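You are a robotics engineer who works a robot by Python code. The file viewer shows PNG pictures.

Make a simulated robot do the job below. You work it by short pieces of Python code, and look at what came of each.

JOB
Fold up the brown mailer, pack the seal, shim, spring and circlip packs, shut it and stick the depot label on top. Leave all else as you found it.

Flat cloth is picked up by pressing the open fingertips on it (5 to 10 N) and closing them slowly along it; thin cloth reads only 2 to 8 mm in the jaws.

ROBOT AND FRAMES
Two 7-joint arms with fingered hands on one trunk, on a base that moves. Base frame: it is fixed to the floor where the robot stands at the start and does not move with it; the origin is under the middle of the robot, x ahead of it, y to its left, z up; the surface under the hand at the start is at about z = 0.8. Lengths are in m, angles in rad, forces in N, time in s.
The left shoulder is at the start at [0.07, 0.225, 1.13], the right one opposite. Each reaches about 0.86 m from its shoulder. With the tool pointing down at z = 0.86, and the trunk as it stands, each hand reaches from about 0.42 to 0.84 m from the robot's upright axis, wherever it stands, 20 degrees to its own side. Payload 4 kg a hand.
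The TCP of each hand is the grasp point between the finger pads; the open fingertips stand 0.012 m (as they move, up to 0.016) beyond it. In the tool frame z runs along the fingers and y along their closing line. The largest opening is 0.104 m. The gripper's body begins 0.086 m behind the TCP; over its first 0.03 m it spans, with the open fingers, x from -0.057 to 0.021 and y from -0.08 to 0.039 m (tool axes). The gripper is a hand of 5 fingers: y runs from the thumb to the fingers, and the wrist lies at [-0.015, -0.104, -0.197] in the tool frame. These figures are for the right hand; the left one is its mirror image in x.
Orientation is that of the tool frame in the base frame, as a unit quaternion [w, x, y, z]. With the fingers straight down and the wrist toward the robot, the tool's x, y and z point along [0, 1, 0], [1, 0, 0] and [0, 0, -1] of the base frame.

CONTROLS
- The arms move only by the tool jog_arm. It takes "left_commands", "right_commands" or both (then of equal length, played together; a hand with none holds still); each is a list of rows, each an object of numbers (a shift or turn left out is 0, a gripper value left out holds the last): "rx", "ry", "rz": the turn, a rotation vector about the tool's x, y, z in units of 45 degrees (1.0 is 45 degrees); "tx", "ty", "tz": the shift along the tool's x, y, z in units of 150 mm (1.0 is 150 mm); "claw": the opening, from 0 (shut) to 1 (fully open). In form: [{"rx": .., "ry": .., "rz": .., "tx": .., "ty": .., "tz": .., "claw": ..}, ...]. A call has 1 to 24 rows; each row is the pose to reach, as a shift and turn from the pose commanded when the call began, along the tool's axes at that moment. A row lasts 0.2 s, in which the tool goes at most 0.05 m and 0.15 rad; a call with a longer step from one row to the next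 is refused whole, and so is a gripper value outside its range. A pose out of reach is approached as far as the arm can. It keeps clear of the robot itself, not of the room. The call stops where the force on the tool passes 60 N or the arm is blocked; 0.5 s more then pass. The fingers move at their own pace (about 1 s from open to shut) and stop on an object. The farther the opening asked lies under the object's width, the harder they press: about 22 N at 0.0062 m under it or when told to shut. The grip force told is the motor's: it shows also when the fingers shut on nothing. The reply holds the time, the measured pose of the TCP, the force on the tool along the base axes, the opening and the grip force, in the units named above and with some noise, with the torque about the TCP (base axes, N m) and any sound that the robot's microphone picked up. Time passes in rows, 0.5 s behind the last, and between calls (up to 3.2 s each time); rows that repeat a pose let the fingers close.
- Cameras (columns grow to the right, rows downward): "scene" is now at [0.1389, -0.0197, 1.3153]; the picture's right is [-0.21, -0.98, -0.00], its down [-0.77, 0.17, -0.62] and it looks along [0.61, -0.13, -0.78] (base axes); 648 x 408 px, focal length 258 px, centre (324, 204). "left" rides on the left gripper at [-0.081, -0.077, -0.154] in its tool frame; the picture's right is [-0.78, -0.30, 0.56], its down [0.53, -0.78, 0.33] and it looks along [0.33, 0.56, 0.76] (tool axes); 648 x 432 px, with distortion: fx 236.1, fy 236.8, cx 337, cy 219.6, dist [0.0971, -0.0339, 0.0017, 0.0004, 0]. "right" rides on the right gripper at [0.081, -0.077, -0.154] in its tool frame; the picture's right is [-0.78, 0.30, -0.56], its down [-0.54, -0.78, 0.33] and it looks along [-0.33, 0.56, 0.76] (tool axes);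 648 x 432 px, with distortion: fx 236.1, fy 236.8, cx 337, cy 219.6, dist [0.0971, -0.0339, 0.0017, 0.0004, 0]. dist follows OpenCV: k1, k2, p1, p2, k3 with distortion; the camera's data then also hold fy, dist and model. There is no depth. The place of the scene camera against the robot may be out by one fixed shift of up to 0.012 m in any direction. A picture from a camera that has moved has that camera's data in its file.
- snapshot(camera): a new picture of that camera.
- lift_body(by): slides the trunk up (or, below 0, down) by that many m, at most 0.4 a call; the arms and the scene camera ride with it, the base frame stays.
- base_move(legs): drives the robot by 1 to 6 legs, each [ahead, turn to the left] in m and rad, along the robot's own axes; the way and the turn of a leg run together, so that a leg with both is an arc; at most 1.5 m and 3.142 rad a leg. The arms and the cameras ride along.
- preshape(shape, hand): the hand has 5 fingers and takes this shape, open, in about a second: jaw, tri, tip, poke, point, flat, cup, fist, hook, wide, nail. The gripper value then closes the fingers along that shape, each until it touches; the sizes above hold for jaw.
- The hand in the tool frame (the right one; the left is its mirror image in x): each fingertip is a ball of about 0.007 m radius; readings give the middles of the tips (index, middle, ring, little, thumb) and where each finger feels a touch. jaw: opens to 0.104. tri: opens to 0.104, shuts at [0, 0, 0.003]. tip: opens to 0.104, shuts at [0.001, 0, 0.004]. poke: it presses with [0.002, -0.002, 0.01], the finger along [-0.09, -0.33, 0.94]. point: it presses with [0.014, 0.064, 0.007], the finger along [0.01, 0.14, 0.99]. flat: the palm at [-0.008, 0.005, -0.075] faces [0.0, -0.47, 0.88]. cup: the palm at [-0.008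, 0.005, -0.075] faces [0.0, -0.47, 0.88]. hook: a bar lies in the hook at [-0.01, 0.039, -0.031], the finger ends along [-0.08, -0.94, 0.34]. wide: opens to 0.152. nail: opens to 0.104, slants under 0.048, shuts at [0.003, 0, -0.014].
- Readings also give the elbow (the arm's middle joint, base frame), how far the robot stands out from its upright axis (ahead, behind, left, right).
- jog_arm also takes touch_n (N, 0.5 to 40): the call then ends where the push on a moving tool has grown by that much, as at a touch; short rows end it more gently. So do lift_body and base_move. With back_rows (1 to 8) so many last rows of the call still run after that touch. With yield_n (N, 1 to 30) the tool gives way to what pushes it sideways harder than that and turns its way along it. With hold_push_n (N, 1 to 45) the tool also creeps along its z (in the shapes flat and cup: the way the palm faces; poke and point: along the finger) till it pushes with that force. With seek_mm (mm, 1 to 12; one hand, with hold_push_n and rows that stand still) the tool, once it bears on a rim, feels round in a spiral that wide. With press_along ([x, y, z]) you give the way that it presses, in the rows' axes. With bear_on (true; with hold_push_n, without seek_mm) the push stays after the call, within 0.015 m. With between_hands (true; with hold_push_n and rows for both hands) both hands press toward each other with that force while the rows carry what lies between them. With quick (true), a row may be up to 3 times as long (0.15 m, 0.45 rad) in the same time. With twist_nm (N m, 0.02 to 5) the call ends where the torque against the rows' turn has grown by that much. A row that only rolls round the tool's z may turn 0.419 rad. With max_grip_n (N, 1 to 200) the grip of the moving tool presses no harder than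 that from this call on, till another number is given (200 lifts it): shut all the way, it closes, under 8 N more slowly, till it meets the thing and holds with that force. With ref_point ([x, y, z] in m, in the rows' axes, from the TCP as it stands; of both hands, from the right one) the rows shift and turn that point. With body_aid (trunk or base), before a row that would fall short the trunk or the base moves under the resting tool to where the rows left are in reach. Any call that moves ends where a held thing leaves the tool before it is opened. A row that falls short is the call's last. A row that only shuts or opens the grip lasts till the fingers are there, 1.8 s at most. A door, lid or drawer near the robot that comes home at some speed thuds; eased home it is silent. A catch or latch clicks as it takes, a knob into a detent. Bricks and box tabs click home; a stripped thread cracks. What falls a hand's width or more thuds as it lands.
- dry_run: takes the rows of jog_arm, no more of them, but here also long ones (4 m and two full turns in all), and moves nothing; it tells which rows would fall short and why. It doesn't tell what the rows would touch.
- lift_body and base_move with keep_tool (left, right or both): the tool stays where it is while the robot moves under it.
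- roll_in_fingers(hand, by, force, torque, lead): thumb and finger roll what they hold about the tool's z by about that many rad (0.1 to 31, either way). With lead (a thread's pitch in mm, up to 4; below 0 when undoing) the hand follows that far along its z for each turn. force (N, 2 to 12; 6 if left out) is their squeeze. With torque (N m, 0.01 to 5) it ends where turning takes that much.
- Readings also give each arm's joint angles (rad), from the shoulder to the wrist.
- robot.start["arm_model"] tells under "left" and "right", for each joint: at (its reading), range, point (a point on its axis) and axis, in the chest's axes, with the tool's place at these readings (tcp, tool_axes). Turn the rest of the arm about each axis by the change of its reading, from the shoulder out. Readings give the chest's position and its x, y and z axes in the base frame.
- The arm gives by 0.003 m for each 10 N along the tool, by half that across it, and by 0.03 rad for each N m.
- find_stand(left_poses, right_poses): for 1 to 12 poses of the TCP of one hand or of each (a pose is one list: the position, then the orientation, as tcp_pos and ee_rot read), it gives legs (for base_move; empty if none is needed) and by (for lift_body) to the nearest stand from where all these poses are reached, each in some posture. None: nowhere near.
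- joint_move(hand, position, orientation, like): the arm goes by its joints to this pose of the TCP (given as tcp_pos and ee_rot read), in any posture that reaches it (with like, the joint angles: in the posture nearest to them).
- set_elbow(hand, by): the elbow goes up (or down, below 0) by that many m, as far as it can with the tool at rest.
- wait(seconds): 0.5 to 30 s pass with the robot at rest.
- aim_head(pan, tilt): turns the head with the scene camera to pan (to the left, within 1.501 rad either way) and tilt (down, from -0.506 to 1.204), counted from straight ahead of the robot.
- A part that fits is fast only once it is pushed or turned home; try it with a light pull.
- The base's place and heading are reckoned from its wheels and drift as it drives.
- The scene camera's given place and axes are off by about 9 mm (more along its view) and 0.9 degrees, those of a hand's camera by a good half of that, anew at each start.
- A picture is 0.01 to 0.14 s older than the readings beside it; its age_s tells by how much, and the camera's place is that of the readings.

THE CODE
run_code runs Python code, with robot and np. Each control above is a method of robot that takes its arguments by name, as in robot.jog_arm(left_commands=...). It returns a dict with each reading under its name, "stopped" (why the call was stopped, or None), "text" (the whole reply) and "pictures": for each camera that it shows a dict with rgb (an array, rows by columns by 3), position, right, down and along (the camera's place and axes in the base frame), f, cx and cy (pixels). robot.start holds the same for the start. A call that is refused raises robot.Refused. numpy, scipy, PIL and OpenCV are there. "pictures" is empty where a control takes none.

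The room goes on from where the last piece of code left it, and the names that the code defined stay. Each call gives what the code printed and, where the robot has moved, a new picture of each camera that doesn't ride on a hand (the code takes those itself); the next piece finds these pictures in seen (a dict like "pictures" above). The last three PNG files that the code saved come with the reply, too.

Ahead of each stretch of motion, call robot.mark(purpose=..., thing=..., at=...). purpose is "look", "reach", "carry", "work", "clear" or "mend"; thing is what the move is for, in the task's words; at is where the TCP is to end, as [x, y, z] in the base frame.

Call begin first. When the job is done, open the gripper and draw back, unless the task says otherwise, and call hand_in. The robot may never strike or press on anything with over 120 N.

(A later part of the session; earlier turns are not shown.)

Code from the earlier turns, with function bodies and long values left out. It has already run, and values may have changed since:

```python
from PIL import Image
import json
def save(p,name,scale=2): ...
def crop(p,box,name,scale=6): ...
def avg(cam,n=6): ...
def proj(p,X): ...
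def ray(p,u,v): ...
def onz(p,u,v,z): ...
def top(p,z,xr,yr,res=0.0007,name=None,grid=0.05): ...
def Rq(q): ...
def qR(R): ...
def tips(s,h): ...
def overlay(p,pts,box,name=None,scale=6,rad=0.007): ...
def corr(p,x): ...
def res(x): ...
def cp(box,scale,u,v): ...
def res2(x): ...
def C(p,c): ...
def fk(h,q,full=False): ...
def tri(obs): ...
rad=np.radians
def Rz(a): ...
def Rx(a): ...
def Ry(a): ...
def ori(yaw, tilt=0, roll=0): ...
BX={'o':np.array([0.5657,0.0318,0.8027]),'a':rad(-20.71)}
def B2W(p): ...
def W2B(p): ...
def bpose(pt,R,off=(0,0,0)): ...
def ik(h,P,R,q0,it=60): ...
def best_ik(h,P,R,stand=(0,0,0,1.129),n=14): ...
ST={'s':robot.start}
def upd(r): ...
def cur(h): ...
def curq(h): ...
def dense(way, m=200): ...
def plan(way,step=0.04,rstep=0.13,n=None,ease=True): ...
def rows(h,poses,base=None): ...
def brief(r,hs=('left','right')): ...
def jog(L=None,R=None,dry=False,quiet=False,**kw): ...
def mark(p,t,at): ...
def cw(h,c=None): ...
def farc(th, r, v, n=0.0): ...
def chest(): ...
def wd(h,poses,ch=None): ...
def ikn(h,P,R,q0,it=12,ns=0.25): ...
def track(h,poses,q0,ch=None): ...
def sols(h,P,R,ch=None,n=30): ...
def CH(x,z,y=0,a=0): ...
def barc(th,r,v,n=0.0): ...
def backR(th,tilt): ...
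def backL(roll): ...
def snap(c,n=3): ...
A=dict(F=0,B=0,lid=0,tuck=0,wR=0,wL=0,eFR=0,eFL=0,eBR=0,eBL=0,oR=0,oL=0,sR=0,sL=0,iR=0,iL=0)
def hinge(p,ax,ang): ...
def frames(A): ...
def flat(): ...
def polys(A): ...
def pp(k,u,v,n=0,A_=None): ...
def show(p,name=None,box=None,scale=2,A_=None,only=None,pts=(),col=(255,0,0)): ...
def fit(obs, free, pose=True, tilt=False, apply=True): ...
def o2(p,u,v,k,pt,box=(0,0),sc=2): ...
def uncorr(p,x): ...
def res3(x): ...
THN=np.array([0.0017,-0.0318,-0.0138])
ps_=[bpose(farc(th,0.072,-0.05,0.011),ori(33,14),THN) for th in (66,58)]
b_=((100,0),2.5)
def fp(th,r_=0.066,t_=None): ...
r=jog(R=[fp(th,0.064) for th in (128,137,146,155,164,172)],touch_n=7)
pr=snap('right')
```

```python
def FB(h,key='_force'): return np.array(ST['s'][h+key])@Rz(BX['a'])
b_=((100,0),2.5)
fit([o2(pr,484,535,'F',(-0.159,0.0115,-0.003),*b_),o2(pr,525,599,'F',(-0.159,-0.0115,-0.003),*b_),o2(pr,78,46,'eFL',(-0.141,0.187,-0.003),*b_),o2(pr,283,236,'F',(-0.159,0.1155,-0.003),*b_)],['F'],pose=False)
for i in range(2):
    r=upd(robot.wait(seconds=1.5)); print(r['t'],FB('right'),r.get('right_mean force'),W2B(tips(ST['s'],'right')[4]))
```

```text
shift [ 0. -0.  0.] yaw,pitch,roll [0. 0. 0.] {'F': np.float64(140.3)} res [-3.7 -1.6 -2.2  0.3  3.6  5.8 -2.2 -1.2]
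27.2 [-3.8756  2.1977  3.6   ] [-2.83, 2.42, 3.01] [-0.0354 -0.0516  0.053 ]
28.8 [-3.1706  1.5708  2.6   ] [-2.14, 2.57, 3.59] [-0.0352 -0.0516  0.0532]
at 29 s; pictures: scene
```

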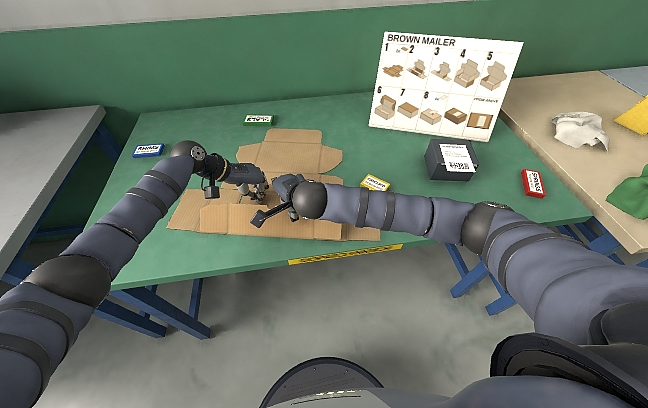

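```python
r=jog(R=[fp(th,0.066) for th in (143,147,151,156,162,168,174)],touch_n=8); print(FB('right'),W2B(tips(ST['s'],'right')[4]))
t_=W2B(tips(ST['s'],'right')[4]); rr=np.hypot(t_[0]+0.078,t_[2]); print('angle',np.degrees(np.arctan2(t_[2],-(t_[0]+0.078))+np.arcsin(0.011/rr)))
```

```text
t 30.0 stopped: stopped in row 3 (right hand): the force on the tool changed by as much as was asked; the commanded pose now lies on the row's line, as far along as the tool got
  right W [ 0.5556 -0.0073  0.8464] B [-0.0044 -0.0346  0.0431] F [-5.2, 2.9, 4.4] w 0.0477 g 0.1 q [ 0.82  0.43 -1.28  1.75  0.18 -1.13  1.05] elb [0.3008, -0.347, 1.016]
  * left_still pressing with 20
  * left_touch [[-0.0053, 0.002, 0.0068], None, None, None, None]
  * right_touch [None, None, None, None, [-0.0023, -0.0263, -0.0053]]
  * right joints allow a turn about the tool's z of [1.571, -3.665]
  * stopped in row 3 (right hand) the force on the tool changed by as much as was asked; the commanded pose now lies on the row's line, as far along as the tool got
[-5.8062  1.3186  4.4   ] [-0.0331 -0.0523  0.0502]
angle 141.17591988858362
at 30 s; pictures: scene
```

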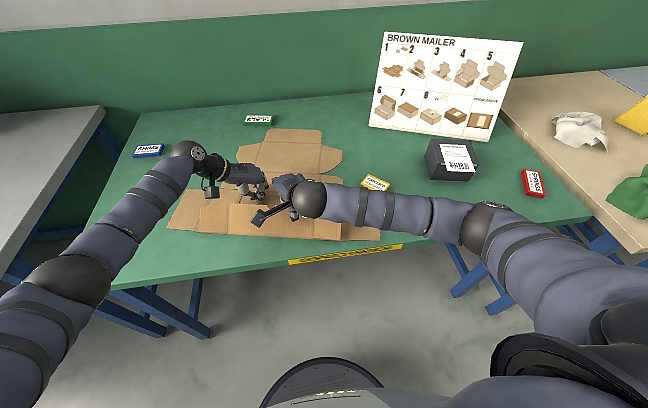

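```python
ps_=[fp(th,r_) for th,r_ in ((132,0.067),(115,0.067),(98,0.068),(82,0.069),(68,0.071),(62,0.073))]
mark('clear','brown mailer front wall',ps_[-1][0])
r=jog(R=ps_); A['F']=72
pr=snap('right'); show(pr,'a.png',(100,0,450,432),scale=2.5,only=['F','eFL','base']);
```

```text
t 31.5 stopped: None
  right W [0.4725 0.0162 0.8531] B [-0.0907 -0.0354  0.0498] F [0.8, 0.4, -0.2] w 0.0477 g 0.0 q [ 0.72  0.41 -1.33  1.99  0.03 -1.35  1.16] elb [0.2796, -0.3393, 0.9874]
  * left_still pressing with 20
  * left_touch [[-0.0038, 0.0018, 0.0068], None, None, None, None]
  * right joints allow a turn about the tool's z of [1.047, -4.189]
at 32 s; pictures: scene, a.png
```

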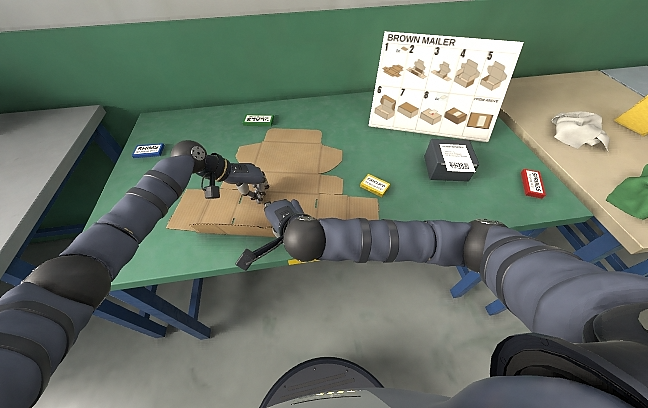

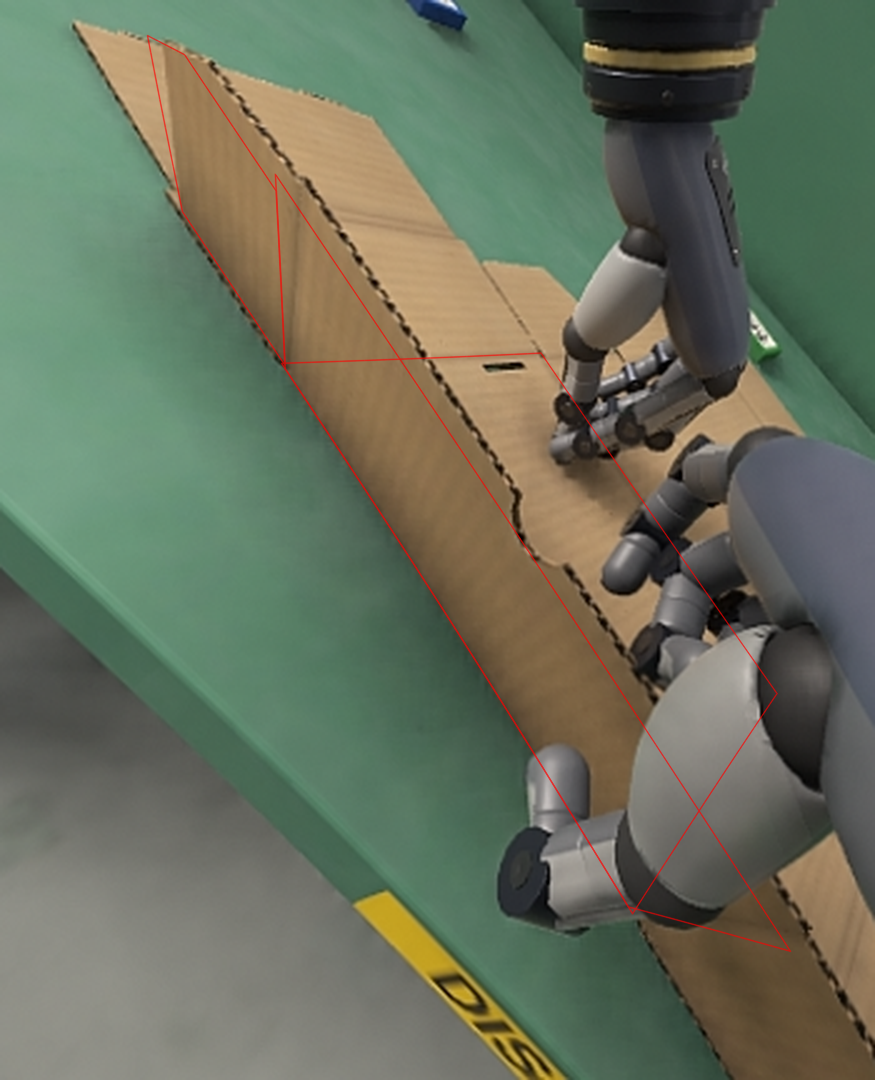

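```python
fit([o2(pr,516,484,'F',(-0.159,0.0115,-0.0015),*b_),o2(pr,568,566,'F',(-0.159,-0.0115,-0.0015),*b_),o2(pr,166,42,'eFL',(-0.141,0.187,-0.0015),*b_)],['F'],pose=False)
IXN=np.array([0.0006,0.0307,-0.0143])
Rh=bpose((0.31,-0.147,0.05),ori(-18,-5),IXN); Rh0=(Rh[0]-[0.12,0,0],Rh[1])
Lw=[cw('left'),bpose((0.02,0.06,0.03),ori(-62,0)),bpose((-0.025,0.06,0.024),ori(-68,0))]
Rw=[cw('right'),bpose((-0.11,-0.06,0.10),ori(30,12),THN),bpose((-0.04,-0.14,0.135),ori(10,5),THN),Rh0]
Rp=plan(Rw); Lp=plan(Lw,step=0.015); print(wd('right',Rp),len(Lp))
T=track('right',Rp,curq('right')); print(np.round(T[-1][0],2),min(t[2] for t in T),T[-1][3])
jog([cw('left')]*3+Lp,Rp,dry=True);
```

```text
shift [-0. -0. -0.] yaw,pitch,roll [ 0. -0. -0.] {'F': np.float64(78.6)} res [ 0.   1.3 -1.6 -2.9  1.1 -2.1]
[0.38 0.36 0.36 0.36 0.37 0.39 0.43 0.46 0.5  0.54 0.56] 6
[ 1.03  0.36 -1.14  1.12  0.49 -1.38  1.32] 0.36923926811656527 [ 0.3433 -0.3252  1.0673]
11 rows: every row is in reach
left fingertips at the last pose, as now bent (base frame): [[0.555, 0.092, 0.811], [0.573, 0.09, 0.811], [0.589, 0.093, 0.814], [0.605, 0.091, 0.826], [0.564, 0.092, 0.813]]
right fingertips at the last pose, as now bent (base frame): [[0.704, -0.205, 0.853], [0.672, -0.195, 0.889], [0.661, -0.207, 0.897], [0.654, -0.216, 0.904], [0.653, -0.17, 0.859]]
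at 32 s; pictures: scene
```

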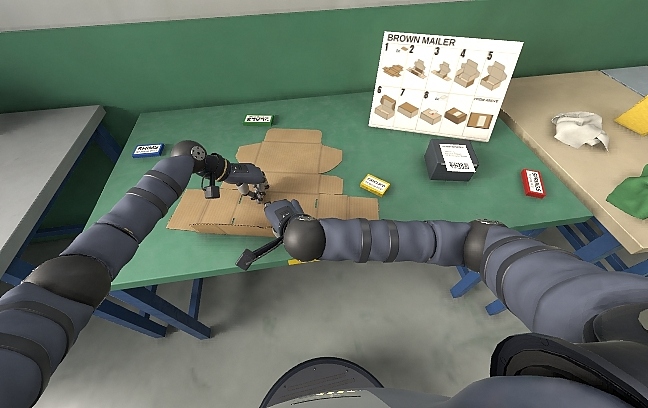

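```python
import re
def cmdoff(h):
    t=robot.dry_run(**{h+'_commands':[{'tx':0.0}]})['text']
    m=re.search(h+r' fingertips at the last pose.*?: (\[\[.*?\]\])',t)
    return (np.array(json.loads(m.group(1)))-tips(ST['s'],h)).mean(0)
def jog(L=None,R=None,dry=False,quiet=False,comp=True,**kw):
    n=max(len(L or []),len(R or [])); a={}
    for h,X in (('left',L),('right',R)):
        if not X: continue
        X=list(X)+[X[-1]]*(n-len(X)); P,Rm=cur(h)
        if comp and np.linalg.norm(ST['s'][h+'_force'])>4: P=P+cmdoff(h)
        a[h+'_commands']=rows(h,X,(P,Rm))
    if dry: r=robot.dry_run(**a); print(n,'rows:',r['text'].split('\n')[0]); return r
    r=upd(robot.jog_arm(**a,**kw))
    if not quiet: brief(r,[h for h,x in (('left',L),('right',R)) if x])
    return r
def brief(r,hs=('left','right')):
    s=ST['s']; print('t',s['t'],'stopped:',(r.get('stopped') or '')[:90])
    for h in hs:
        P,R=cur(h); print(' ',h,'W',P,'B',W2B(P),'FB',FB(h).round(1),'w',s[h+'_grip_width'],'q',np.round(s[h+'_joint angles'],2),'elb',np.round(s[h+'_elbow'],2))
    for k,v in r.items():
        if k not in robot.start and 'joints allow' not in k and not k.startswith('stopped'): print('  *',k,v)
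print(cmdoff('left'))
mark('reach','brown mailer back wall',Rh[0])
r=jog([cw('left')]+Lp,Rp)
r=upd(robot.base_move(legs=[[0.12,0]],keep_tool='left')); brief(r); print(r['robot x, y, heading'],r['chest position'])
ps=snap('scene');pr=snap('right');pl=snap('left')
show(pr,'a.png',scale=2,pts=tips(ST['s'],'right')); show(pl,'b.png',scale=2);
```

```text
[-0.0007  0.004  -0.014 ]
t 34.8 stopped: 
  left W [0.563  0.0889 0.8279] B [-0.0244  0.0598  0.0246] FB [ 0.6  0.1 -0.2] w 0.0 q [ 0.84  0.44 -0.91  1.28  1.37 -1.23 -0.95] elb [0.3  0.35 1.02]
  right W [ 0.6758 -0.1896  0.8417] B [ 0.1623 -0.1756  0.0384] FB [ 0.7  0.1 -0.4] w 0.0477 q [ 0.93  0.33 -0.94  1.15  0.34 -1.44  1.23] elb [ 0.33 -0.32  1.04]
t 37.7 stopped: 
  left W [0.5676 0.0884 0.8274] B [-0.0198  0.0606  0.0241] FB [0.3 0.7 0. ] w 0.0 q [ 0.61  0.66 -0.92  1.81  1.26 -1.18 -0.67] elb [0.36 0.42 1.01]
  right W [ 0.798  -0.1904  0.8412] B [ 0.2798 -0.142   0.0379] FB [ 0.9 -0.2 -0.3] w 0.0477 q [ 0.93  0.33 -0.94  1.15  0.34 -1.44  1.23] elb [ 0.45 -0.32  1.04]
[0.1219, -0.0002, -0.002] [0.1235, -0.0001, 1.2215]
at 38 s; pictures: scene, a.png, b.png
```

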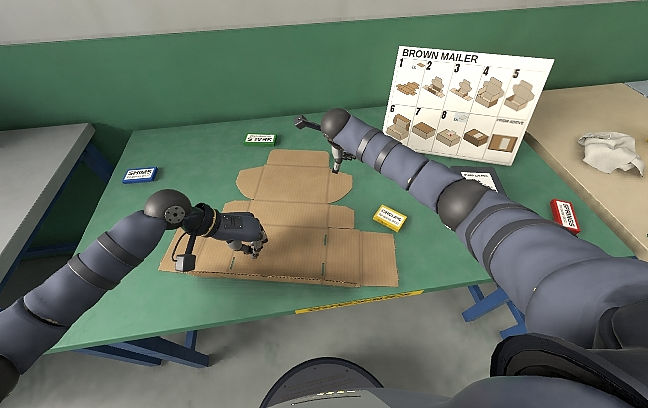

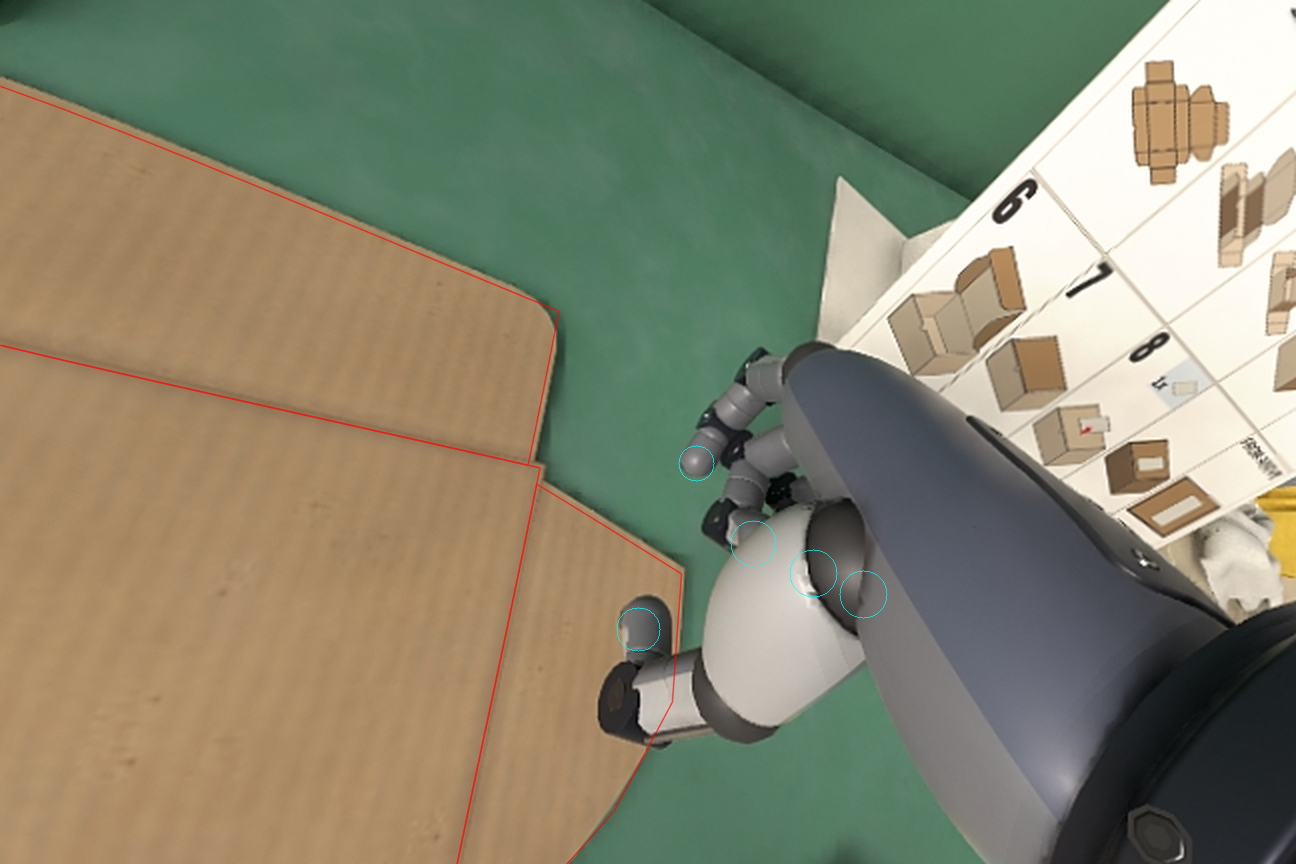

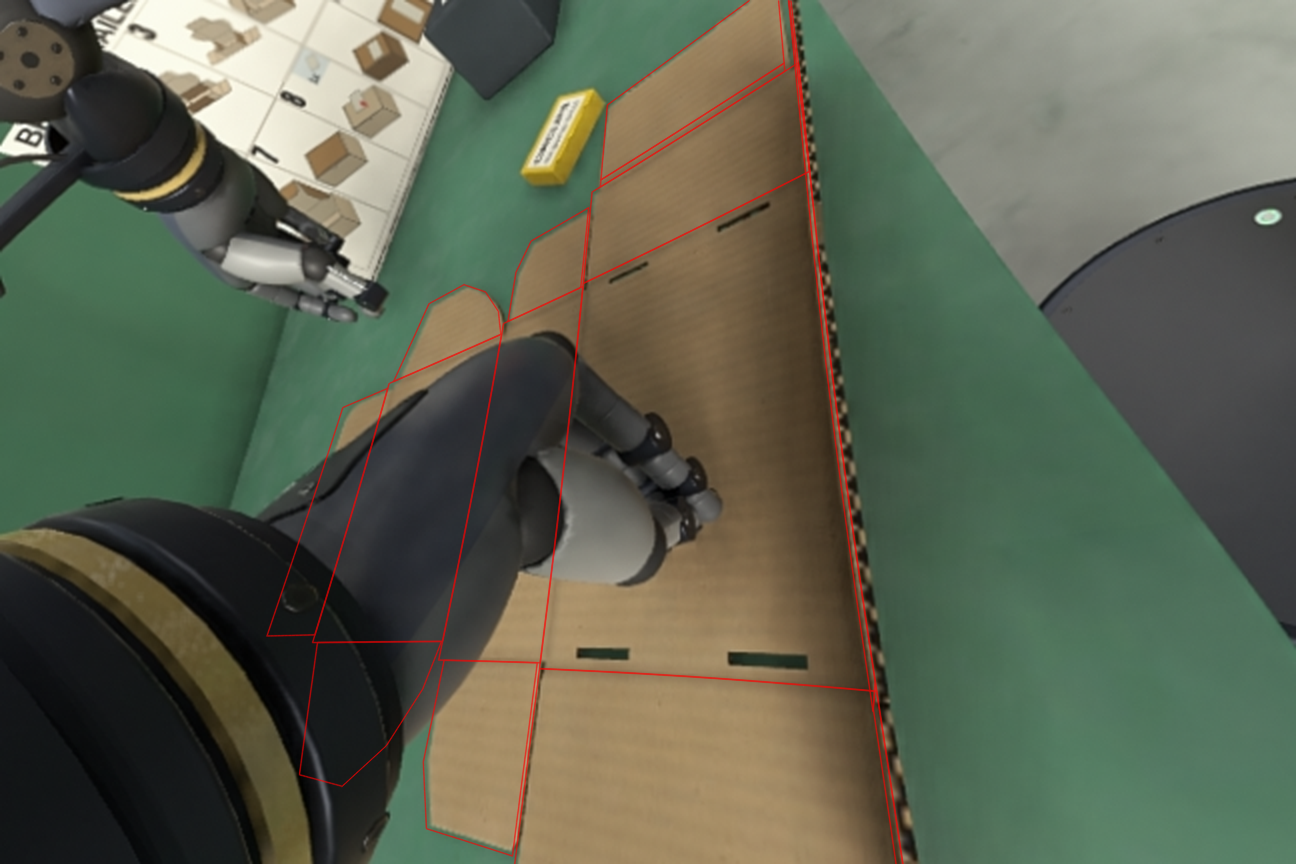

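```python
def press(h,n,dz=0.012,nrows=4):
    P,R=cur(h); d=R.T@np.array([0,0,-1.])
    a={('L' if h=='left' else 'R'):[(P+[0,0,-dz*min(1,(i+1)/2)],R) for i in range(nrows)]}
    return jog(**a,hold_push_n=n,bear_on=True,press_along=d.tolist())
mark('work','brown mailer',B2W((-0.02,0.06,0.011)))
r=press('left',16,0.011)
Ro_=ori(-18,-5)
mark('reach','brown mailer back wall',bpose((0.305,-0.145,0.004),Ro_,IXN)[0])
r=jog(R=plan([cw('right'),bpose((0.305,-0.145,0.013),Ro_,IXN)],step=0.02),quiet=True)
r=jog(R=[bpose((0.305,-0.145,w_),Ro_,IXN) for w_ in (0.010,0.008,0.006,0.004,0.002,0.0)],touch_n=2)
print(r['right_fingertips'],W2B(tips(ST['s'],'right'))[[0,4]])
pr=snap('right');pl=snap('left')
Image.fromarray(np.hstack([show(pr,None,(290,160,410,280),6,only=[]),show(pl,None,(130,100,250,220),6,only=[])])).save('a.png')
```

```text
t 38.8 stopped: 
  left W [0.5669 0.087  0.8133] B [-0.0201  0.0591  0.01  ] FB [-1.7  0.9 18.8] w 0.0 q [ 0.59  0.65 -0.92  1.78  1.25 -1.14 -0.7 ] elb [0.36 0.41 1.  ]
  * left_mean force [-1.22, 1.24, 18.69]
  * left_still pressing with 16
  * right_mean force [-0.22, -0.14, -0.24]
t 42.4 stopped: stopped in row 6 (right hand): the force on the tool changed by as much as was asked; the 
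  right W [ 0.794  -0.183   0.7942] B [ 0.2739 -0.136  -0.0091] FB [ 0.2 -0.1  1.8] w 0.0477 q [ 0.89  0.28 -0.96  1.05  0.29 -1.34  1.25] elb [ 0.45 -0.3   1.03]
  * left_still pressing with 16
  * right_touch [[0.0047, 0.0276, -0.0061], None, None, None, None]
[[0.0006, 0.0307, -0.0143], [-0.0086, -0.0043, -0.0469], [-0.0248, -0.007, -0.0554], [-0.0371, -0.0081, -0.0625], [0.0013, -0.0319, -0.0135]] [[ 0.3042 -0.1454  0.0026]
 [ 0.2452 -0.1251  0.007 ]]
at 42 s; pictures: scene, a.png
```

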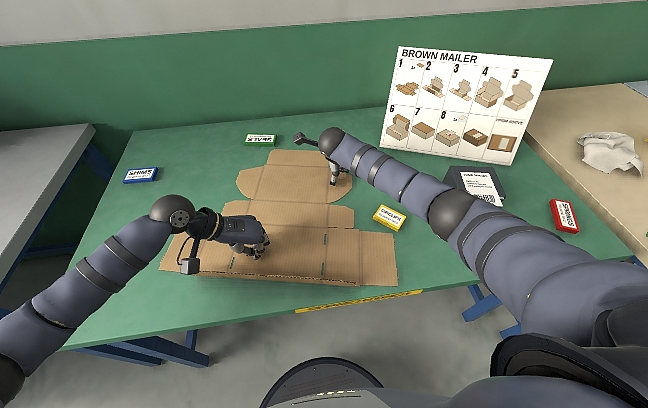

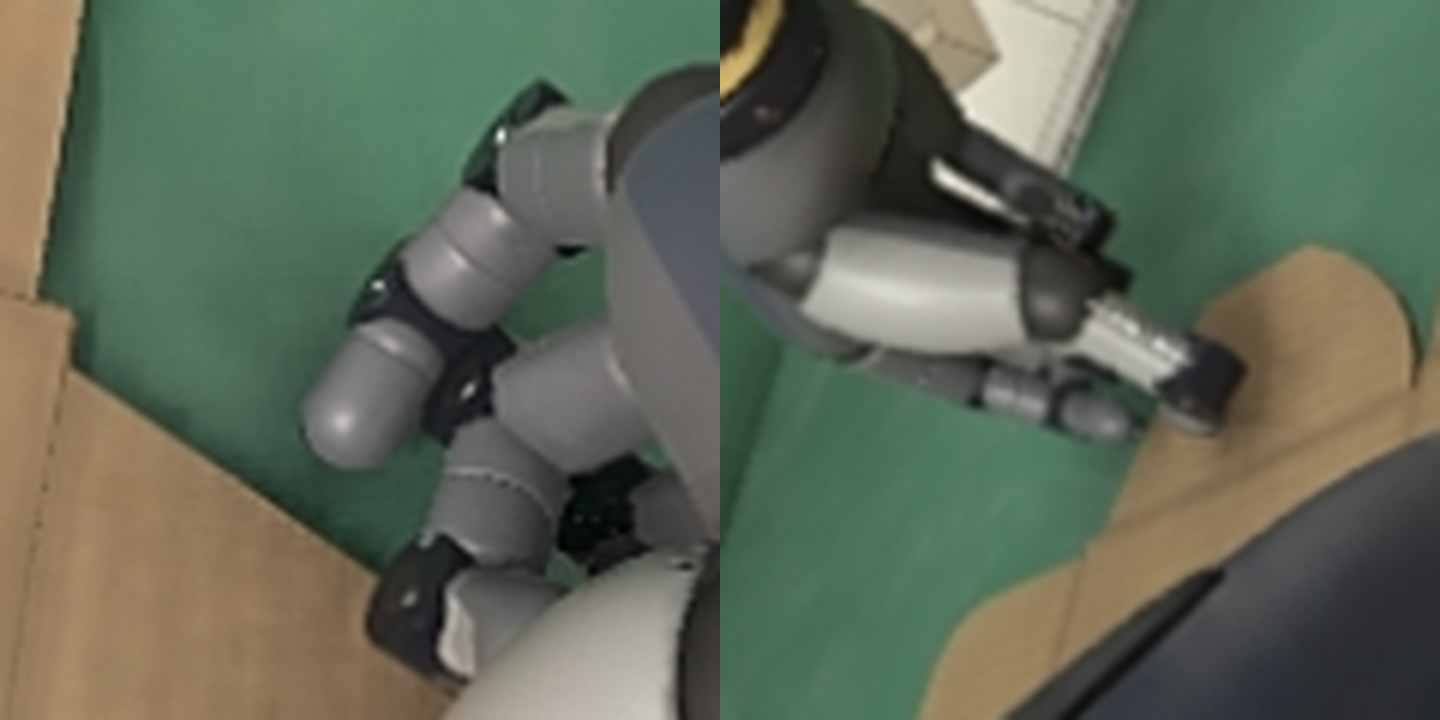

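```python
def tipB(h,i): return W2B(tips(ST['s'],h)[i])
def down(h): return (cur(h)[1].T@np.array([0,0,-1.])).tolist()
t0=tipB('right',0); dn=np.array([-0.951,0.309,0])
mark('work','brown mailer back wall',bpose(t0+dn*0.012,ori(-18,-20),IXN)[0])
ps_=[bpose(t0+dn*d+[0,0,z],ori(-18,t_),IXN) for d,z,t_ in ((0.0005,-0.0003,-10),(0.001,-0.0006,-15),(0.002,-0.001,-20),(0.004,-0.001,-20),(0.006,-0.001,-20),(0.008,-0.001,-20),(0.010,-0.001,-20),(0.012,-0.001,-20))]
r=jog(R=ps_,hold_push_n=2,press_along=down('right')); print(r['right_fingertips'][0],tipB('right',0))
pr=snap('right');pl=snap('left')
Image.fromarray(np.hstack([show(pr,None,(290,160,410,280),6,only=['wR','lid','tuck']),show(pl,None,(130,100,250,220),6,only=['wR','lid','tuck'])])).save('a.png')
```

```text
t 44.5 stopped: 
  right W [ 0.7848 -0.1737  0.8058] B [ 0.2624 -0.1297  0.0025] FB [2.9 0.  2.3] w 0.0481 q [ 0.96  0.23 -0.86  0.88  0.52 -1.41  1.05] elb [ 0.47 -0.28  1.05]
  * left_still pressing with 16
  * right_touch [[-0.0023, 0.0323, -0.0065], None, None, None, None]
[0.0006, 0.0329, -0.0126] [ 0.2961 -0.1399  0.003 ]
at 45 s; pictures: scene, a.png
```

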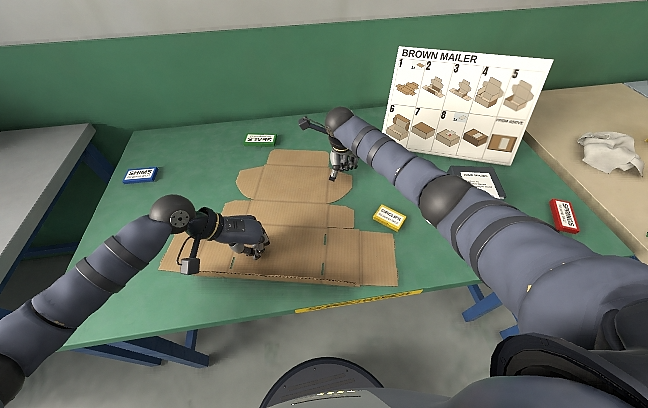

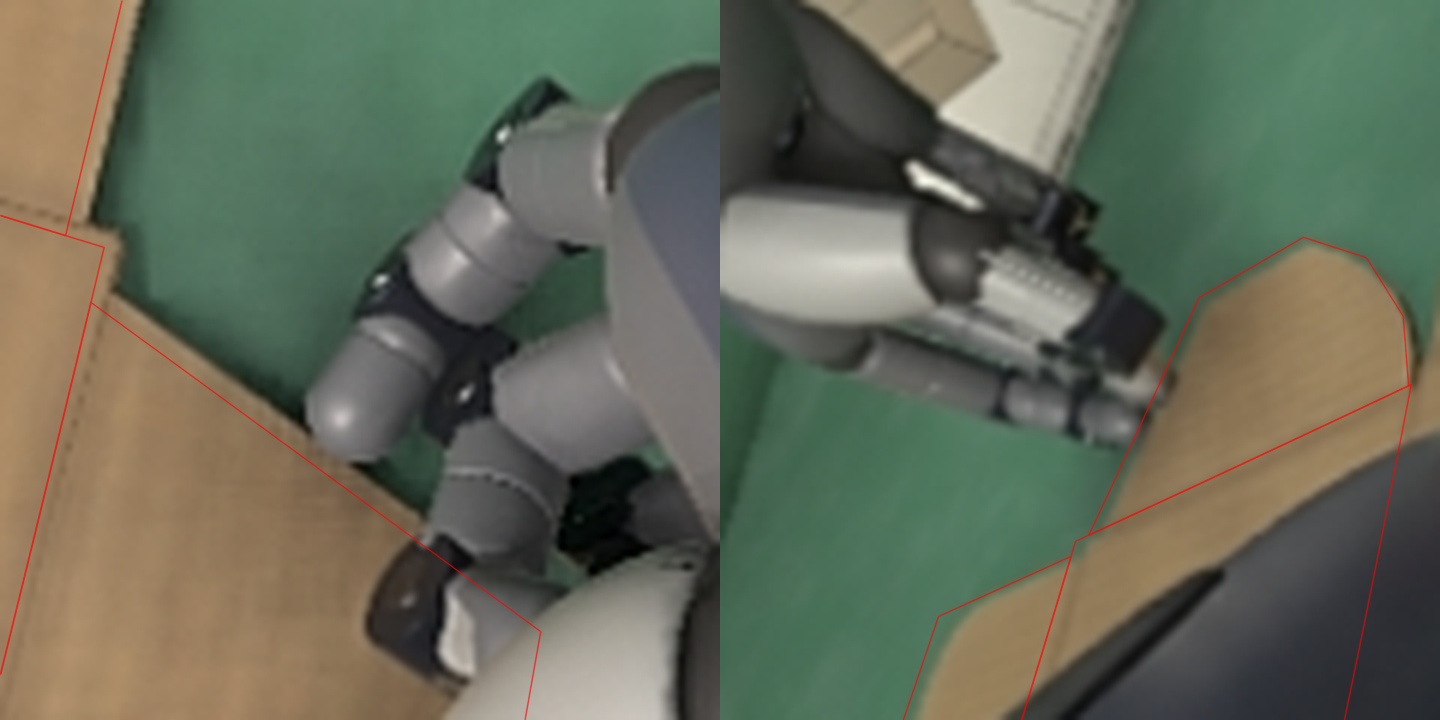

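```python
def rel(h,ds,Rn=None):
    P,R=cur(h); return [(P+Rz(BX['a'])@np.array(d,float),R) for d in ds]
r=jog(R=rel('right',[dn*d for d in (0.0015,0.003,0.0045)]),comp=False,hold_push_n=2,press_along=down('right')); print(r['right_fingertips'][0],tipB('right',0))
pr=snap('right');pl=snap('left')
Image.fromarray(np.hstack([show(pr,None,(290,160,410,280),6,only=['wR','lid','tuck']),show(pl,None,(130,100,250,220),6,only=['wR','lid','tuck'])])).save('a.png')
```

```text
t 45.6 stopped: 
  right W [ 0.7816 -0.174   0.8066] B [ 0.2594 -0.1309  0.0033] FB [ 7.1 -3.   1.4] w 0.048 q [ 0.95  0.24 -0.86  0.9   0.52 -1.42  1.06] elb [ 0.46 -0.29  1.04]
  * left_still pressing with 16
  * right_touch [[-0.0036, 0.0311, -0.0076], None, None, None, None]
[0.0007, 0.0342, -0.0141] [ 0.2948 -0.1415  0.0048]
at 46 s; pictures: scene, a.png
```

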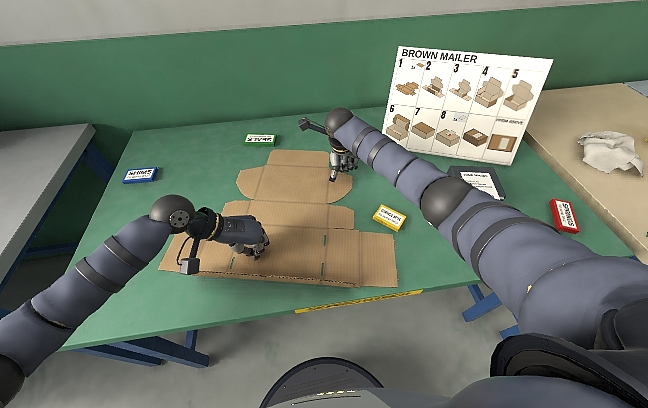

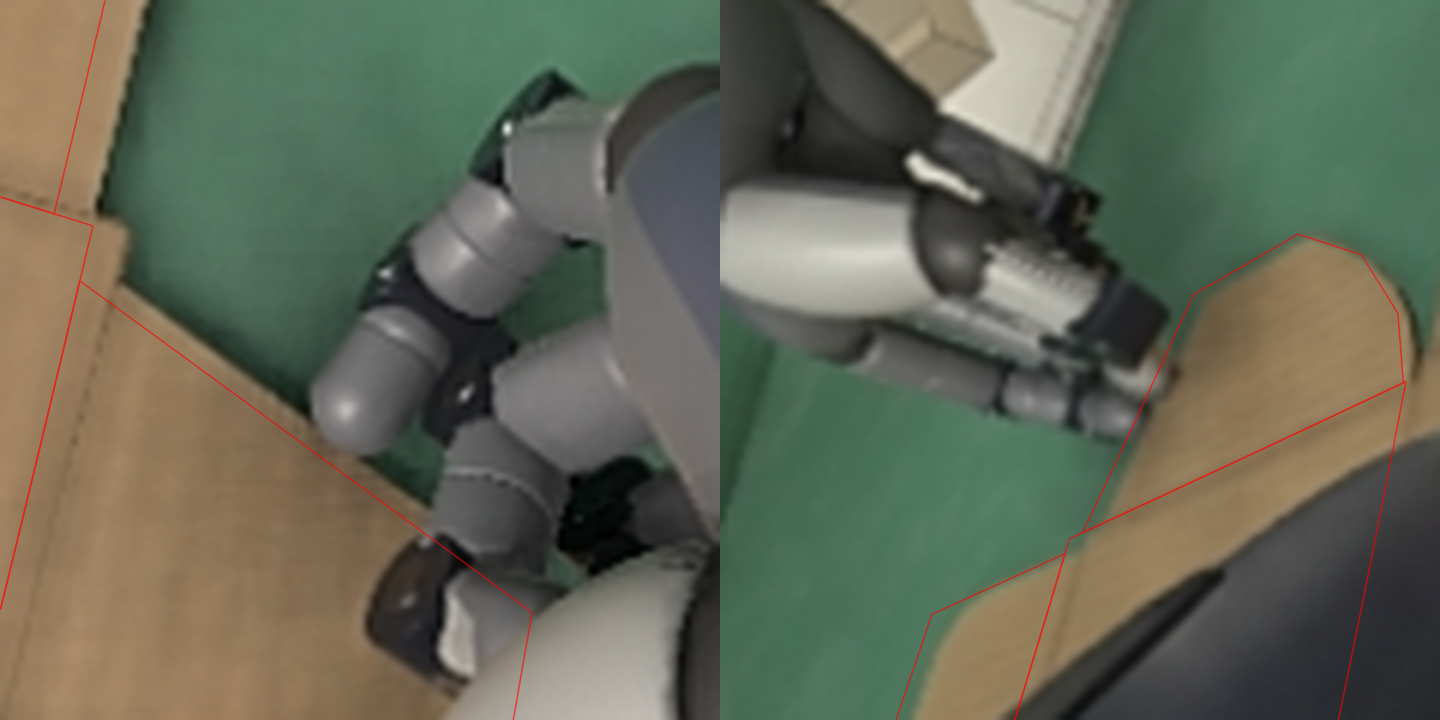

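```python
r=jog(R=rel('right',[(0,0,z) for z in (0.002,0.004,0.007,0.010,0.014)]),comp=False); print(r['right_fingertips'][0],tipB('right',0))
pr=snap('right');pl=snap('left')
Image.fromarray(np.hstack([show(pr,None,(290,160,410,280),6,only=['wR','lid','tuck']),show(pl,None,(130,100,250,220),6,only=['wR','lid','tuck'])])).save('a.png')
```

```text
t 47.0 stopped: 
  right W [ 0.7804 -0.1772  0.8189] B [ 0.2592 -0.1343  0.0156] FB [ 8.8 -5.8 -0.1] w 0.0476 q [ 0.96  0.25 -0.85  0.94  0.52 -1.46  1.06] elb [ 0.47 -0.29  1.04]
  * left_still pressing with 16
  * right_touch [[-0.0013, 0.0281, -0.0067], None, None, None, None]
[0.0015, 0.0315, -0.0139] [ 0.2923 -0.1435  0.0178]
at 47 s; pictures: scene, a.png
```

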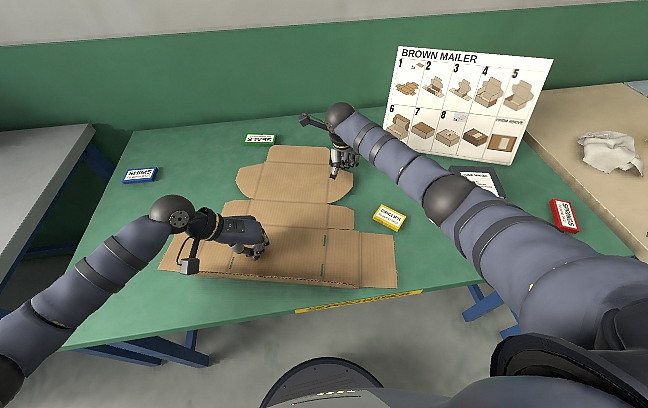

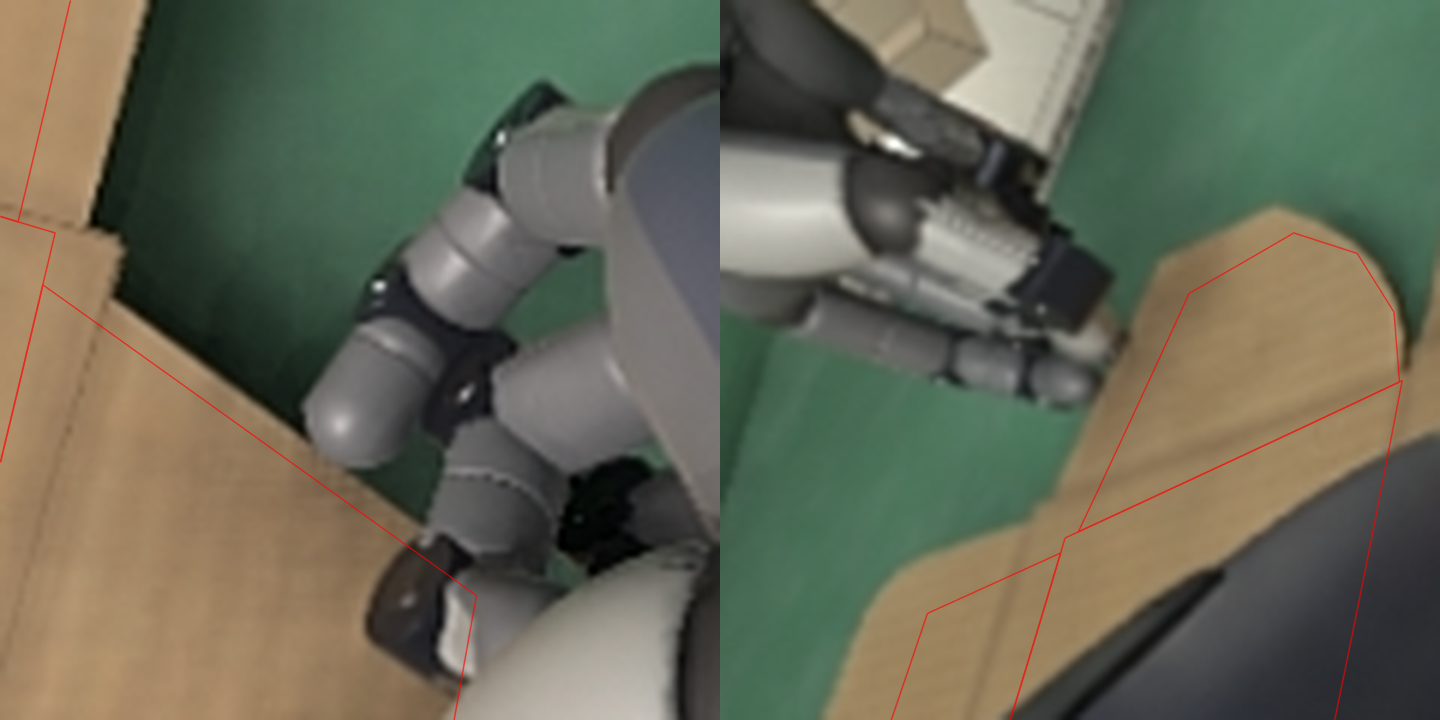

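```python
CP=np.array([0.0,0.0275,-0.0075])
P,R=cur('right'); E=W2B(P+R@CP); r0=np.hypot(E[0]-0.078,E[2]+0.0015); th0=np.degrees(np.arctan2(E[2]+0.0015,E[0]-0.078)); print(E,r0,th0,cmdoff('right')@Rz(BX['a']))
def bch(th,r_,v): return np.array([0.078+r_*np.cos(rad(th)),v,-0.0015+r_*np.sin(rad(th))])
ps_=[bpose(bch(th,r0-dr,E[1]+0.001),ori(-18,t_),CP) for th,dr,t_ in ((5.5,0.0022,-24),(8,0.0025,-29),(11,0.003,-33),(15,0.004,-37),(20,0.005,-38),(26,0.0055,-38),(33,0.006,-38),(41,0.0065,-37))]
print(wd('right',ps_))
mark('work','brown mailer back wall',ps_[-1][0])
r=jog(R=ps_); print(r['right_fingertips'][0],tipB('right',0))
pr=snap('right');pl=snap('left');ps=snap('scene')
A['B']=27;A['lid']=22
Image.fromarray(np.hstack([show(pr,None,(200,100,460,360),3,only=['wR','lid','tuck']),show(pl,None,(30,40,290,300),3,only=['wR','lid','tuck','B','eBR'])])).save('a.png')
```

```text
[ 0.2862 -0.1431  0.0131] 0.2086657545132111 4.0240592081553475 [-0.0028  0.0045 -0.0005]
[0.59 0.6  0.61 0.62 0.61 0.6  0.58 0.56]
t 49.2 stopped: 
  right W [ 0.7303 -0.1611  0.9463] B [ 0.2066 -0.1329  0.143 ] FB [-0.1 -0.7  0.5] w 0.0476 q [ 1.06  0.3  -0.67  1.12  0.77 -1.9   1.03] elb [ 0.48 -0.31  1.08]
  * left_still pressing with 16
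[0.0015, 0.0315, -0.0139] [ 0.239  -0.1415  0.1352]
at 49 s; pictures: scene, a.png
```

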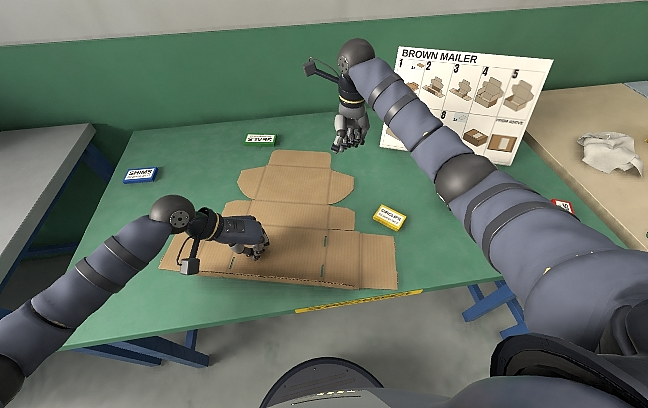

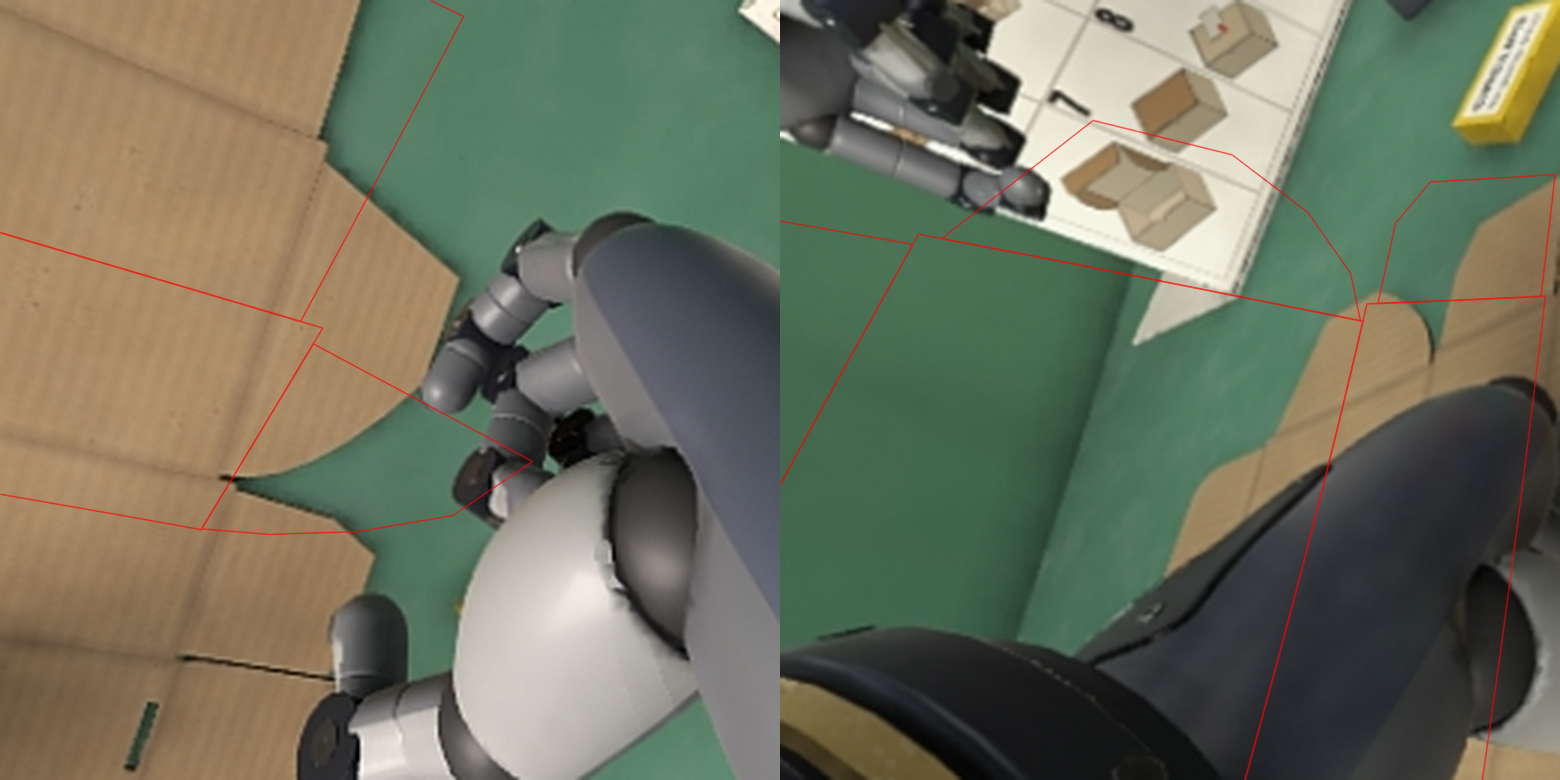

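```python
A['B']=0;A['lid']=0
FF=np.array([0,0.88,0.47]);FN=np.array([0,-0.47,0.88])
def flatR(f,n):
    f=np.array(f,float);f/=np.linalg.norm(f); n=np.array(n,float); n-=f*(n@f); n/=np.linalg.norm(n)
    Ft=FF/np.linalg.norm(FF);Nt=FN/np.linalg.norm(FN)
    return np.stack([np.cross(f,n),f,n],1)@np.stack([np.cross(Ft,Nt),Ft,Nt],1).T
def lidn(th): return np.array([-np.sin(rad(th)),0,np.cos(rad(th))])
MT=(-0.008,0.107,-0.018)
def report(h,seq,q0,every=3):
    T=track(h,seq,q0); w_=wd(h,seq)
    for i,t in enumerate(T):
        if i%every==0 or i==len(T)-1: print(i,np.round(t[0],2),'err %.3f m %.2f'%(t[1],t[2]),np.round(t[3],2),w_[i])
    return T
for yaw in (-90,-70):
    seq=plan([cw('right'),bpose((0.25,-0.19,0.004),ori(yaw,-20),IXN),bpose((0.24,-0.13,0.02),ori(yaw,-35),IXN),bpose(barc(45,0.16,-0.125,0.01),Ry(-rad(25))@ori(yaw,-50),IXN),bpose(barc(95,0.16,-0.125,0.01),Ry(-rad(70))@ori(yaw,-60),IXN)],ease=False)
    print('yaw',yaw); T=report('right',seq,curq('right'),4)
seq2=plan([seq[-1],bpose(barc(45,0.15,-0.09,0.012),flatR((0.2,1,-0.25),lidn(65)),MT),bpose(barc(90,0.12,-0.09,0.012),flatR((-0.05,1,-0.1),lidn(90)),MT),bpose(barc(140,0.11,-0.09,0.012),flatR((0,1,-0.15),lidn(130)),MT)],ease=False)
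T2=report('right',seq2,T[-1][0],4)
show(pr,'a.png',scale=2);
```

```text
yaw -90
0 [ 1.03  0.34 -0.75  1.12  0.8  -1.82  1.17] err 0.000 m 0.19 [ 0.47 -0.32  1.07] 0.56
4 [ 1.01  0.37 -0.97  1.03  0.8  -1.65  1.68] err 0.000 m 0.36 [ 0.46 -0.33  1.06] 0.58
8 [ 1.05  0.29 -1.1   0.88  0.8  -1.64  2.18] err 0.000 m 0.37 [ 0.47 -0.3   1.07] 0.6
12 [ 1.03  0.34 -1.06  1.07  0.94 -1.54  2.44] err 0.000 m 0.47 [ 0.47 -0.32  1.07] 0.57
16 [ 0.81  0.63 -0.95  1.84  0.66 -1.4   2.72] err 0.000 m 0.28 [ 0.4  -0.41  1.04] 0.42
20 [ 0.31  0.6  -0.76  2.25 -0.07 -1.28  2.65] err 0.000 m 0.26 [ 0.29 -0.4   0.96] 0.31
22 [-0.    0.54 -0.71  2.33 -0.49 -1.03  2.61] err 0.000 m 0.18 [ 0.2  -0.38  0.93] 0.29
yaw -70
0 [ 1.02  0.35 -0.75  1.13  0.79 -1.81  1.16] err 0.000 m 0.20 [ 0.47 -0.32  1.07] 0.56
4 [ 0.97  0.37 -0.98  1.06  0.74 -1.62  1.7 ] err 0.000 m 0.38 [ 0.46 -0.33  1.05] 0.57
8 [ 1.02  0.3  -1.03  0.96  0.83 -1.6   2.04] err 0.000 m 0.41 [ 0.47 -0.3   1.06] 0.59
12 [ 0.92  0.63 -1.01  1.71  0.85 -1.43  2.34] err 0.000 m 0.58 [ 0.42 -0.4   1.06] 0.45
16 [ 0.66  0.76 -1.04  2.23  0.21 -1.37  2.54] err 0.000 m 0.28 [ 0.35 -0.44  1.03] 0.32
18 [ 0.4   0.76 -1.05  2.37 -0.27 -1.31  2.55] err 0.000 m 0.14 [ 0.3  -0.44  0.99] 0.28
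0 [ 0.37  0.87 -0.94  2.33 -0.12 -1.05  2.54] err 0.000 m 0.18 [ 0.28 -0.46  1.01] 0.29
4 [ 0.88  1.16 -1.4   1.95  0.86 -0.05  2.05] err 0.000 m 0.56 [ 0.31 -0.52  1.13] 0.39
8 [ 1.41  0.9  -2.2   1.4   0.5   0.91  2.7 ] err 0.000 m 0.30 [ 0.4  -0.47  1.17] 0.52
12 [ 1.29  0.8  -2.07  1.19  0.24  1.29  2.61] err 0.000 m 0.39 [ 0.42 -0.45  1.14] 0.55
16 [ 1.25  0.99 -1.95  1.56 -0.11  1.03  2.3 ] err 0.000 m 0.61 [ 0.37 -0.49  1.15] 0.48
19 [ 1.13  1.08 -1.88  1.78 -0.34  0.71  2.07] err 0.000 m 0.69 [ 0.34 -0.51  1.14] 0.43
at 49 s; pictures: a.png
```

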